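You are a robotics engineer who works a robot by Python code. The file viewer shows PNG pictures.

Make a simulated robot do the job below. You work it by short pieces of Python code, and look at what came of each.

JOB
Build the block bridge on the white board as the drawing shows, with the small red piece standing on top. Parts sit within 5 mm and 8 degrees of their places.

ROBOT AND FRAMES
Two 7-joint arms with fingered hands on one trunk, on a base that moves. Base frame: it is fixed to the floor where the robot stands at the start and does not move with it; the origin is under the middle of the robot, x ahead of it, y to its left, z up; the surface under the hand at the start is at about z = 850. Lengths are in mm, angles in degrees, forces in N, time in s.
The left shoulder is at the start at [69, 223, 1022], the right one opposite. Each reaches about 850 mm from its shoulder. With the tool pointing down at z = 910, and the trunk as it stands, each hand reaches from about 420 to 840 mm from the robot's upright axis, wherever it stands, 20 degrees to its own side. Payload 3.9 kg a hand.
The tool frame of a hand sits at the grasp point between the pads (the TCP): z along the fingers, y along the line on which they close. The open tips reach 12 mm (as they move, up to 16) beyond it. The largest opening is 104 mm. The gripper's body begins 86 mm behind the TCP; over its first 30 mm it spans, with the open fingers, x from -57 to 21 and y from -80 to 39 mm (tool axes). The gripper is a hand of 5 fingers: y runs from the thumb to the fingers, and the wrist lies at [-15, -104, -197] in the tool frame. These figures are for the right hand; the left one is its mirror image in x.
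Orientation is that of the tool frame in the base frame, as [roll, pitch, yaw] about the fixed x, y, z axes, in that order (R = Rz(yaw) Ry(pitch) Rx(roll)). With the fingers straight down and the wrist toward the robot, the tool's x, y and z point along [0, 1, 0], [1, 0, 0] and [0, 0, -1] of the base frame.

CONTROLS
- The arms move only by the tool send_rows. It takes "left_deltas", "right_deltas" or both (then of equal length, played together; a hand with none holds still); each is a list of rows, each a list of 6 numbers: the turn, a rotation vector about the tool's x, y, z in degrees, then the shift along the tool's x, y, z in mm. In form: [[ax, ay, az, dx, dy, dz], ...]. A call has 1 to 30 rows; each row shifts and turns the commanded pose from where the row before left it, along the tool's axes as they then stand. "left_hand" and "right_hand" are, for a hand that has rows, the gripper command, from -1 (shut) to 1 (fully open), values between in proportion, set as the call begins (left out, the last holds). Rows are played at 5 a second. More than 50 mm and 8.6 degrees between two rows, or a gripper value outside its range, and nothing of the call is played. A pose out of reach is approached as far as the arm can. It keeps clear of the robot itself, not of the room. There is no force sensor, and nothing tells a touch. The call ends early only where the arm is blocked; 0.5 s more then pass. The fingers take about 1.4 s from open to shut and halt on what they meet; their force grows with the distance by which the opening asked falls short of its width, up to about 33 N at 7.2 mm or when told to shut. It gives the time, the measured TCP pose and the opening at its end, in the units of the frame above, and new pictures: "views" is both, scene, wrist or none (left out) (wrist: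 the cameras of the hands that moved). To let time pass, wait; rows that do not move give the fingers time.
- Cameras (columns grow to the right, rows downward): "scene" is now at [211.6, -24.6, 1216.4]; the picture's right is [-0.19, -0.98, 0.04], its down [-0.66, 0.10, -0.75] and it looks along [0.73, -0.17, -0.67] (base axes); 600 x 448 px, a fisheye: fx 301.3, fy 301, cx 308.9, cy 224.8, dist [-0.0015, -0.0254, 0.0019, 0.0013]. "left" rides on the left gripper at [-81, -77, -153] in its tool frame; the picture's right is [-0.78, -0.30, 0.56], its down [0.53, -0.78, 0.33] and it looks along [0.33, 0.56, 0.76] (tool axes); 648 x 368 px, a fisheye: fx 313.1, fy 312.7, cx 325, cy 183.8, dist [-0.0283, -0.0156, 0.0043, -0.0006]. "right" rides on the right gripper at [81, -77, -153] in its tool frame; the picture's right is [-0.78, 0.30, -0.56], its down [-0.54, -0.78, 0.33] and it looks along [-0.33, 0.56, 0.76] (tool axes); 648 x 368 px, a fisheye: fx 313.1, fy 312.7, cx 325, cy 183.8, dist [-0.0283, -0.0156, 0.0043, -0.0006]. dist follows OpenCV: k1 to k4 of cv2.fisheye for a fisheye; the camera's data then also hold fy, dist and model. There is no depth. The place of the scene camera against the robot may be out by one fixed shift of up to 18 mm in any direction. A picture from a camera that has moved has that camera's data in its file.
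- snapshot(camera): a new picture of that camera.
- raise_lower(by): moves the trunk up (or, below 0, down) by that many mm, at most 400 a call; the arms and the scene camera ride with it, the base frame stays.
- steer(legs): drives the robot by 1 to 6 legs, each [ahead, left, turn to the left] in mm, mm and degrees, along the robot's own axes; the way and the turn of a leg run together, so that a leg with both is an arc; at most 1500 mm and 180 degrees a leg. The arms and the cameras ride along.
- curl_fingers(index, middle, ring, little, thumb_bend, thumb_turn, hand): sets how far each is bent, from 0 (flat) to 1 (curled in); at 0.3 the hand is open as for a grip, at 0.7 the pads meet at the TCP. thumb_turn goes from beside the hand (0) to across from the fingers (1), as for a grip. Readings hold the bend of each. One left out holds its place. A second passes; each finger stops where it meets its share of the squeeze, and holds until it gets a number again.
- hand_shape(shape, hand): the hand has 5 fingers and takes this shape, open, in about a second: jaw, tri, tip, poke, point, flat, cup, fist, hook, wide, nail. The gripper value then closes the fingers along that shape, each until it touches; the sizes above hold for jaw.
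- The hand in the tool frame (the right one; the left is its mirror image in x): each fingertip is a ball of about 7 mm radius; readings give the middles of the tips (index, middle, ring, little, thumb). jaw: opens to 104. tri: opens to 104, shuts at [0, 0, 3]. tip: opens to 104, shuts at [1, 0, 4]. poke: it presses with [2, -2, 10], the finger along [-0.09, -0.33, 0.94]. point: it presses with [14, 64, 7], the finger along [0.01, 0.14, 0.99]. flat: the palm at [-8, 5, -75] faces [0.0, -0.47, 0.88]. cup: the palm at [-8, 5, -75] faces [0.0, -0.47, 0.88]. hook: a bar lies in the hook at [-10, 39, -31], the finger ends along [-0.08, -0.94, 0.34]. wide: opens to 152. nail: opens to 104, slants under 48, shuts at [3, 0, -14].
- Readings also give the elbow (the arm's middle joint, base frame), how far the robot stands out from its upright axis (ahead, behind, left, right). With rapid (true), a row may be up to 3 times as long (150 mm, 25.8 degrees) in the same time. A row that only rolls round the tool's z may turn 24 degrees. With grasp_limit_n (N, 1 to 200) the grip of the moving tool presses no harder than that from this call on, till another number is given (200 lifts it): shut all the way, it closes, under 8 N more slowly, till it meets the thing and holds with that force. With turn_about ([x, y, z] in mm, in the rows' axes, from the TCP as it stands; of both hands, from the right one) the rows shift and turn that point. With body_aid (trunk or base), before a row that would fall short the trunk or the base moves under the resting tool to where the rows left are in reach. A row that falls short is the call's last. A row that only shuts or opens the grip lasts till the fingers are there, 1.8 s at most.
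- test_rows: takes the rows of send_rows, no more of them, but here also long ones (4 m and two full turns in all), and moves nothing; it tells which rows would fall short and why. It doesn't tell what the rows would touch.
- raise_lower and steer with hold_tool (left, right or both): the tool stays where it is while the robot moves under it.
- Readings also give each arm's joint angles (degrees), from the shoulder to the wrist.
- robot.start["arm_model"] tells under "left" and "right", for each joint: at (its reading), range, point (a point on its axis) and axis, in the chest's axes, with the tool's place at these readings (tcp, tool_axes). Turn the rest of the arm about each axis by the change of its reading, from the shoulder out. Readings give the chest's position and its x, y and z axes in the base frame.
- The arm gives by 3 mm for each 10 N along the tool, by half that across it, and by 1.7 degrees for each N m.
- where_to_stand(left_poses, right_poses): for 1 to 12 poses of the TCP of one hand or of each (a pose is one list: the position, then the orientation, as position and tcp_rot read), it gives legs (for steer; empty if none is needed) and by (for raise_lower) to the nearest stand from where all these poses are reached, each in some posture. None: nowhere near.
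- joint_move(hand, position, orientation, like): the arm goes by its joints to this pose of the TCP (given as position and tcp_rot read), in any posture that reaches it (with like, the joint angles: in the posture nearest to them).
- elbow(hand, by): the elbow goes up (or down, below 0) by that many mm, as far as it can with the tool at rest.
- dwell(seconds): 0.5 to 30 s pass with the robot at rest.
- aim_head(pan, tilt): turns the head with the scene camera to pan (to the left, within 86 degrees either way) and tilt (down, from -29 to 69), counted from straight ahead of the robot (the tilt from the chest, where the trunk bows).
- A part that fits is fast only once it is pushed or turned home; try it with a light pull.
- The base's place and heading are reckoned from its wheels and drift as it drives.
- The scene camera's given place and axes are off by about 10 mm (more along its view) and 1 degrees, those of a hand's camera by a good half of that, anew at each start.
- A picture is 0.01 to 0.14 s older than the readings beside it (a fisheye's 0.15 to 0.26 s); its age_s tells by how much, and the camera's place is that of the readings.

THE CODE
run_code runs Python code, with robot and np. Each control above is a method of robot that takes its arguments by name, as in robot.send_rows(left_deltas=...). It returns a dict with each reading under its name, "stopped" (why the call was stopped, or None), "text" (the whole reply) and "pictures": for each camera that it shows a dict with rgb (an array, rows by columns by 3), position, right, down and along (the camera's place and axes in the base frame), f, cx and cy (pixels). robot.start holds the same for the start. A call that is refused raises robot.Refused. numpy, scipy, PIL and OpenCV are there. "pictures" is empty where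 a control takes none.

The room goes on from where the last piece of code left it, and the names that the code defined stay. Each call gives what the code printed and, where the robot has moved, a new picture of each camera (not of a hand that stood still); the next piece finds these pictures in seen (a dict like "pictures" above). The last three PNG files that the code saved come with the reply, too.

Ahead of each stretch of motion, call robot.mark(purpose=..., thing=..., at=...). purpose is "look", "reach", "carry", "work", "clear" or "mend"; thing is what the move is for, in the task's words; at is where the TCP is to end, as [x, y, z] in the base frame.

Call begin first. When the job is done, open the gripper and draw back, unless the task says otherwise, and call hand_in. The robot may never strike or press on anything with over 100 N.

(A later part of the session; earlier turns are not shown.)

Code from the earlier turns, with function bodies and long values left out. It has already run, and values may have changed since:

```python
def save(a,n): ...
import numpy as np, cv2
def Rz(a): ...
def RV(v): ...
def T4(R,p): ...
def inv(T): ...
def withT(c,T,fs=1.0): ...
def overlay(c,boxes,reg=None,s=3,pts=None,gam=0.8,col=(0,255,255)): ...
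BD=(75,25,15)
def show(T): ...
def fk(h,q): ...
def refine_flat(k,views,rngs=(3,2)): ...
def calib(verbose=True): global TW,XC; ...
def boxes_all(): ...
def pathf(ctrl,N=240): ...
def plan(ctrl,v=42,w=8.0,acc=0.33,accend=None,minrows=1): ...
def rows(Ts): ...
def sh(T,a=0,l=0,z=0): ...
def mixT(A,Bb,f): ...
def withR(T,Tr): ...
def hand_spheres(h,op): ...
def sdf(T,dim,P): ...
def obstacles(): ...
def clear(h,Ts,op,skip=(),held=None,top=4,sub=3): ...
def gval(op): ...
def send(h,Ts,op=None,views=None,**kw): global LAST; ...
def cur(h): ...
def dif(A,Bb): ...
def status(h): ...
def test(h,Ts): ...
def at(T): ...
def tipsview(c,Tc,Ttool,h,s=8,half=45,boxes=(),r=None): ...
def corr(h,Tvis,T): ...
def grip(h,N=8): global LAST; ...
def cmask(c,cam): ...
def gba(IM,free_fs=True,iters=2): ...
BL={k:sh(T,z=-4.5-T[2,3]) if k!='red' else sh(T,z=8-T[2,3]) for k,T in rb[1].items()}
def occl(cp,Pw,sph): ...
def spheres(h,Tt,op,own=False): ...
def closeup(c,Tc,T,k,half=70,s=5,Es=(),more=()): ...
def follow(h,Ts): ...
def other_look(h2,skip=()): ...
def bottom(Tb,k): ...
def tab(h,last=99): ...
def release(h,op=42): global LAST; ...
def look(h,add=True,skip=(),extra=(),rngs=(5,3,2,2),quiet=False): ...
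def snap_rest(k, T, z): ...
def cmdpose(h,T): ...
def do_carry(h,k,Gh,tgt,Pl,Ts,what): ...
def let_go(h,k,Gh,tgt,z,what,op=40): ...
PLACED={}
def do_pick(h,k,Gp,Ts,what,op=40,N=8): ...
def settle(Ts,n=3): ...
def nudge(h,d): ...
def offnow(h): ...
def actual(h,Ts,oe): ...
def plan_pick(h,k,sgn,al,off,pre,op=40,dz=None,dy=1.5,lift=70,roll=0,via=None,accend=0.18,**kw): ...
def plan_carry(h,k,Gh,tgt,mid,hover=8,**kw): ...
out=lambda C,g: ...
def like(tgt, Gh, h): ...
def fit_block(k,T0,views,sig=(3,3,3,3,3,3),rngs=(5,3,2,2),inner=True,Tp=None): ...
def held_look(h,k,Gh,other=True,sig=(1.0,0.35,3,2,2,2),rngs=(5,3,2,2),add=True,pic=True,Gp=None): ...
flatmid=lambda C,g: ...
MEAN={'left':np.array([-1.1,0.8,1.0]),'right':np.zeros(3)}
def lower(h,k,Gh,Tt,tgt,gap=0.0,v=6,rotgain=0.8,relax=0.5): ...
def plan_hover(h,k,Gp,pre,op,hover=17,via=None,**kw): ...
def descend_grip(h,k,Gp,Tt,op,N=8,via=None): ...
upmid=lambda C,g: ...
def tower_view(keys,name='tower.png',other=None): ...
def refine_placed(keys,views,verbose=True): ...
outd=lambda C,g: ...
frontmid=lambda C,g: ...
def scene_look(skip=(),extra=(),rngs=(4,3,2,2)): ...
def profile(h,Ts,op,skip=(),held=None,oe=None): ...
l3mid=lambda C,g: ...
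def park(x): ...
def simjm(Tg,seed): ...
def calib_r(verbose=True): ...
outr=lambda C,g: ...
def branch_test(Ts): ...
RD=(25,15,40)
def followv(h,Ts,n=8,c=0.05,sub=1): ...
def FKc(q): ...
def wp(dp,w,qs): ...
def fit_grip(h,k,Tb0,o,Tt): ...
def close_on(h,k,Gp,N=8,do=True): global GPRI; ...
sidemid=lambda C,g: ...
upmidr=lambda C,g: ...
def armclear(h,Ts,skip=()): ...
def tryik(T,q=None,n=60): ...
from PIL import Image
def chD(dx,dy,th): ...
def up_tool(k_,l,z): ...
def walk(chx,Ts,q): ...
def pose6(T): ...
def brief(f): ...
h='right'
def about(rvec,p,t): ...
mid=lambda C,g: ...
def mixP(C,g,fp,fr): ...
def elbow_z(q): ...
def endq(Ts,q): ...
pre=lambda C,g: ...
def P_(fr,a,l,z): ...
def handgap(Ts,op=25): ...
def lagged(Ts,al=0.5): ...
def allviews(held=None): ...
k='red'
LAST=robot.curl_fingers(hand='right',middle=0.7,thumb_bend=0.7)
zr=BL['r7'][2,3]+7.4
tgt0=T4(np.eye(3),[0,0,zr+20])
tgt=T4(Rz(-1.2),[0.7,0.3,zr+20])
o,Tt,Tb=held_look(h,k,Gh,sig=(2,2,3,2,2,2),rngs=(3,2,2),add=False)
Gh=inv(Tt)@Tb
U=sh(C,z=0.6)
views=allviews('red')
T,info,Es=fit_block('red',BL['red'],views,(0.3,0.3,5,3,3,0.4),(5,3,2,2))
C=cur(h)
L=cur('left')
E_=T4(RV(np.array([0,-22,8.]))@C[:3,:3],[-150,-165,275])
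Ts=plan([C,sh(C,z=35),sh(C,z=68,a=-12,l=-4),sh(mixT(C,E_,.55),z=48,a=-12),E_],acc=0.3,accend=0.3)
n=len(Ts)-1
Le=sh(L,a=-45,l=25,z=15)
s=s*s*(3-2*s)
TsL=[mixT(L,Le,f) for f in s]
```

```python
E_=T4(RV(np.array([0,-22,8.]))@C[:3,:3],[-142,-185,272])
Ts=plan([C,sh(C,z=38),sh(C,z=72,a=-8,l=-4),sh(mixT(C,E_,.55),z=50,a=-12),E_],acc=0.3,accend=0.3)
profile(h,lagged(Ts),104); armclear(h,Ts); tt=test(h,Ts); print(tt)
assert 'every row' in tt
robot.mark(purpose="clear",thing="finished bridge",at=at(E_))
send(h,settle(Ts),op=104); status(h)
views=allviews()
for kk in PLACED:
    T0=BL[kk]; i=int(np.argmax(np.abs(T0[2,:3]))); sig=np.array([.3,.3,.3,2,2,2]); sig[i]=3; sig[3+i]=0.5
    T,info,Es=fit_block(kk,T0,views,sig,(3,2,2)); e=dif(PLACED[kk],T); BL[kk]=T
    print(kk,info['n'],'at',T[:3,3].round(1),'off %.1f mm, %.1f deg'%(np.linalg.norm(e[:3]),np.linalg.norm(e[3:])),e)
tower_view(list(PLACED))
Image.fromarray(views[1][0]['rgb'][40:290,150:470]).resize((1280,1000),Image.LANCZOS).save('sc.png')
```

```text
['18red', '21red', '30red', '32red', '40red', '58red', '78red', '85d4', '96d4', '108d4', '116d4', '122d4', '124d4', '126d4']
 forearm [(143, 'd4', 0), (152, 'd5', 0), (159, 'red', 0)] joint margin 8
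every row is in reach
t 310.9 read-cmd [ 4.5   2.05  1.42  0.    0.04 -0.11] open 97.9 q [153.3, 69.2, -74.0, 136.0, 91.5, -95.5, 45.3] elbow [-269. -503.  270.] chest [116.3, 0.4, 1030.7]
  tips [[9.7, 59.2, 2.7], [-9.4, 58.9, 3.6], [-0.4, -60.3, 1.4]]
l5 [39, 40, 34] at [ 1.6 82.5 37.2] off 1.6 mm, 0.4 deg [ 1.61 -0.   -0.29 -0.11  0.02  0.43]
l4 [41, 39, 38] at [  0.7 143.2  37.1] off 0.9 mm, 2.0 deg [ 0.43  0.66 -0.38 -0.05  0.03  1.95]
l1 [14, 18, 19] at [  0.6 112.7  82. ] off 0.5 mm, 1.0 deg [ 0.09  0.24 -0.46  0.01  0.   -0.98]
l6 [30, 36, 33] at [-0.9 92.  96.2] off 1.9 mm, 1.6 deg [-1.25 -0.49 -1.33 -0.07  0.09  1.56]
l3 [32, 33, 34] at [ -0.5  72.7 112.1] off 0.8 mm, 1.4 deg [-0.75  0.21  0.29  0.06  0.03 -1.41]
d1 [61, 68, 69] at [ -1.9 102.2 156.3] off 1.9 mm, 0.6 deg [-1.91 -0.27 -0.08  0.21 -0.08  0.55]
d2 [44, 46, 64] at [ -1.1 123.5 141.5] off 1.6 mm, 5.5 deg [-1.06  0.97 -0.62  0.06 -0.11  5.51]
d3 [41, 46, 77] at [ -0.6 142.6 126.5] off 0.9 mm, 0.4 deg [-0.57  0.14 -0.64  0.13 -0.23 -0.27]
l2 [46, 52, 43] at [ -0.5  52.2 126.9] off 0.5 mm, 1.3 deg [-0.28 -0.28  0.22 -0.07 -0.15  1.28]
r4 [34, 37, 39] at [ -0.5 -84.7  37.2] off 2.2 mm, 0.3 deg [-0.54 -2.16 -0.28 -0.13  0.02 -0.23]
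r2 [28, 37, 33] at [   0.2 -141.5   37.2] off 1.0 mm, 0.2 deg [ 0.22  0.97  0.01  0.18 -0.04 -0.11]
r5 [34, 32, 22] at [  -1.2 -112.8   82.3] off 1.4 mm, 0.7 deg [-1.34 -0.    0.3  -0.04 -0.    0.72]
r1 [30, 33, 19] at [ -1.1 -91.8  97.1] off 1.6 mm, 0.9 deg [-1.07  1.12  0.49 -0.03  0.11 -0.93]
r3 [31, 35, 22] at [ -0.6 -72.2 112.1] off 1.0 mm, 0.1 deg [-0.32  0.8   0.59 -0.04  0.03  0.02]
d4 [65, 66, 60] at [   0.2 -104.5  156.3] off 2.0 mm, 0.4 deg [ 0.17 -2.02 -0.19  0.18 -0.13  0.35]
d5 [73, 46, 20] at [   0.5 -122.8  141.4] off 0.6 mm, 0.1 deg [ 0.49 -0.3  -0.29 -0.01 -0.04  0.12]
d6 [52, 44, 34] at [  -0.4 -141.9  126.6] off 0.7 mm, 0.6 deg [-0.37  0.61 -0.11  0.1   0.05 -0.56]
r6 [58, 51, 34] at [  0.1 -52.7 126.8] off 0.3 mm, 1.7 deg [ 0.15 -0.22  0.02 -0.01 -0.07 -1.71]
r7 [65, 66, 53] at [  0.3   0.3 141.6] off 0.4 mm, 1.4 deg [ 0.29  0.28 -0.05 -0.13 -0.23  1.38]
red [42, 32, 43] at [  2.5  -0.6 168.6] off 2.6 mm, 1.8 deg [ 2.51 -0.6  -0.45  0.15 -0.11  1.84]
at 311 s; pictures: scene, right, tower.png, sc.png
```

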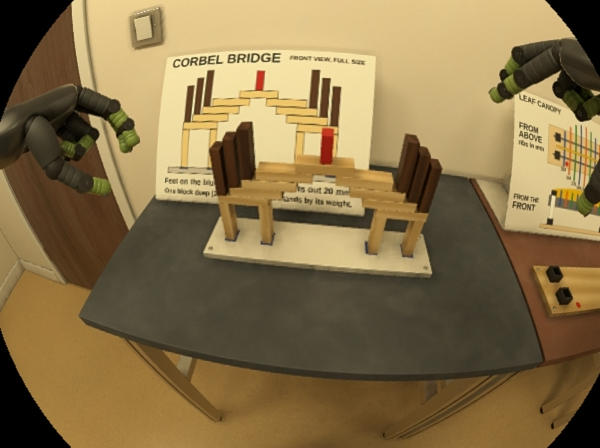

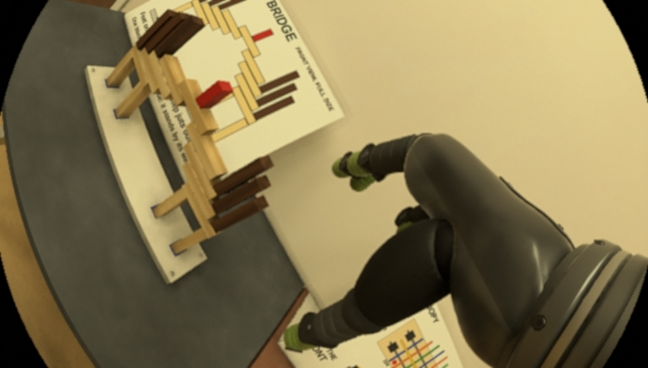

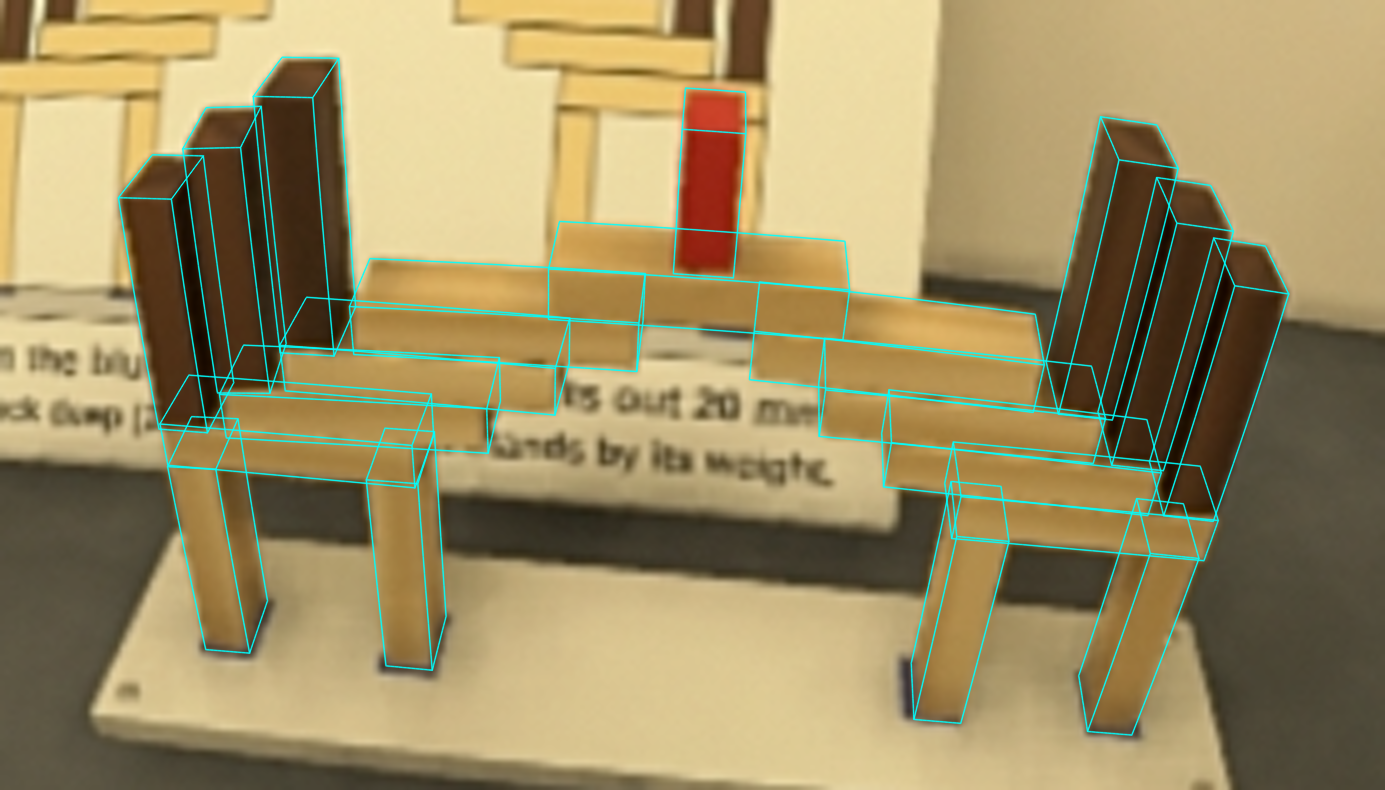

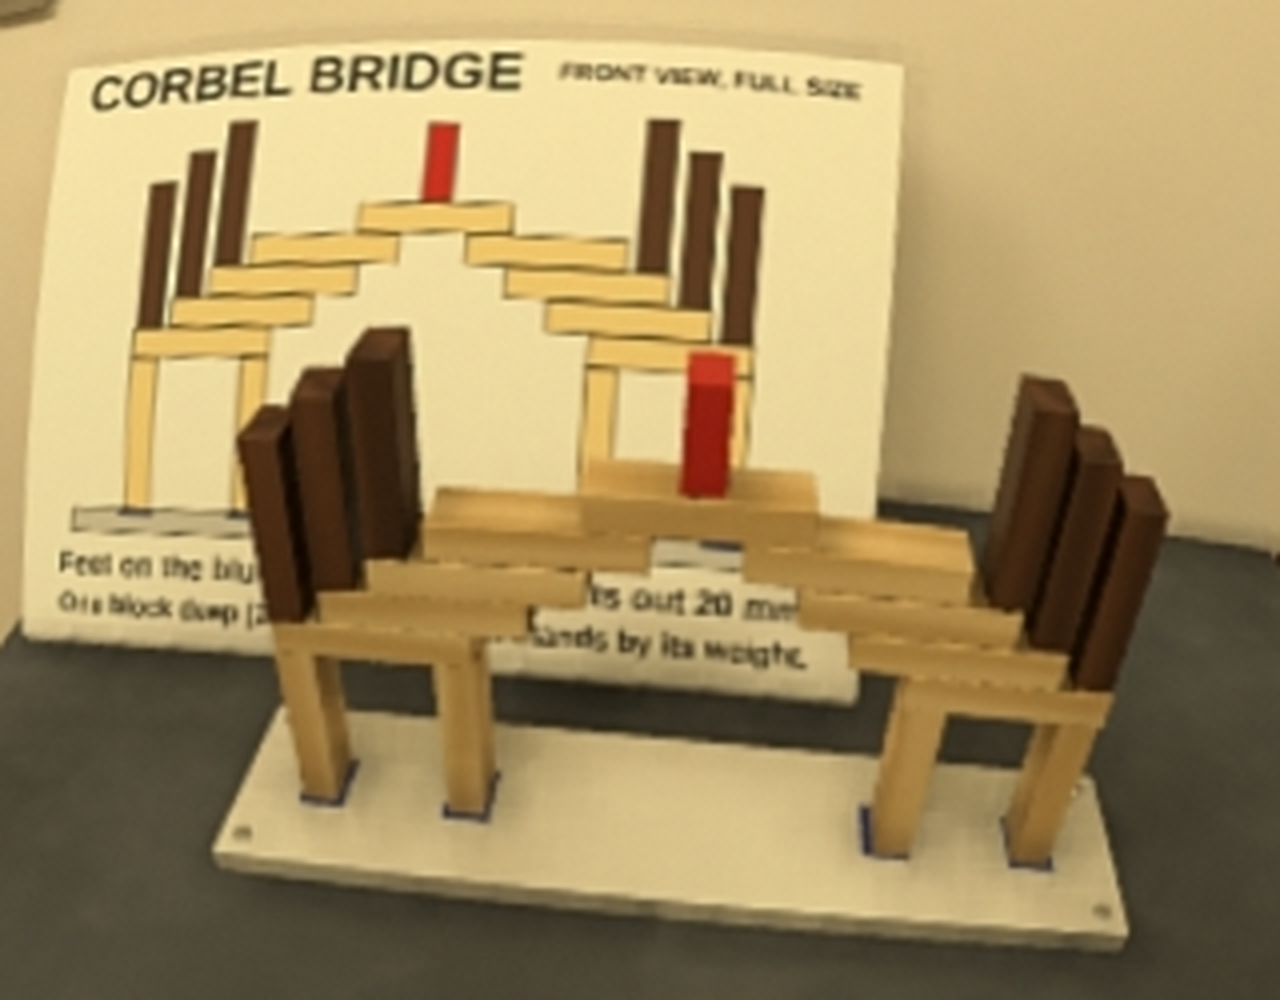

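Request:
hand_in()

```text
Handed in.
```

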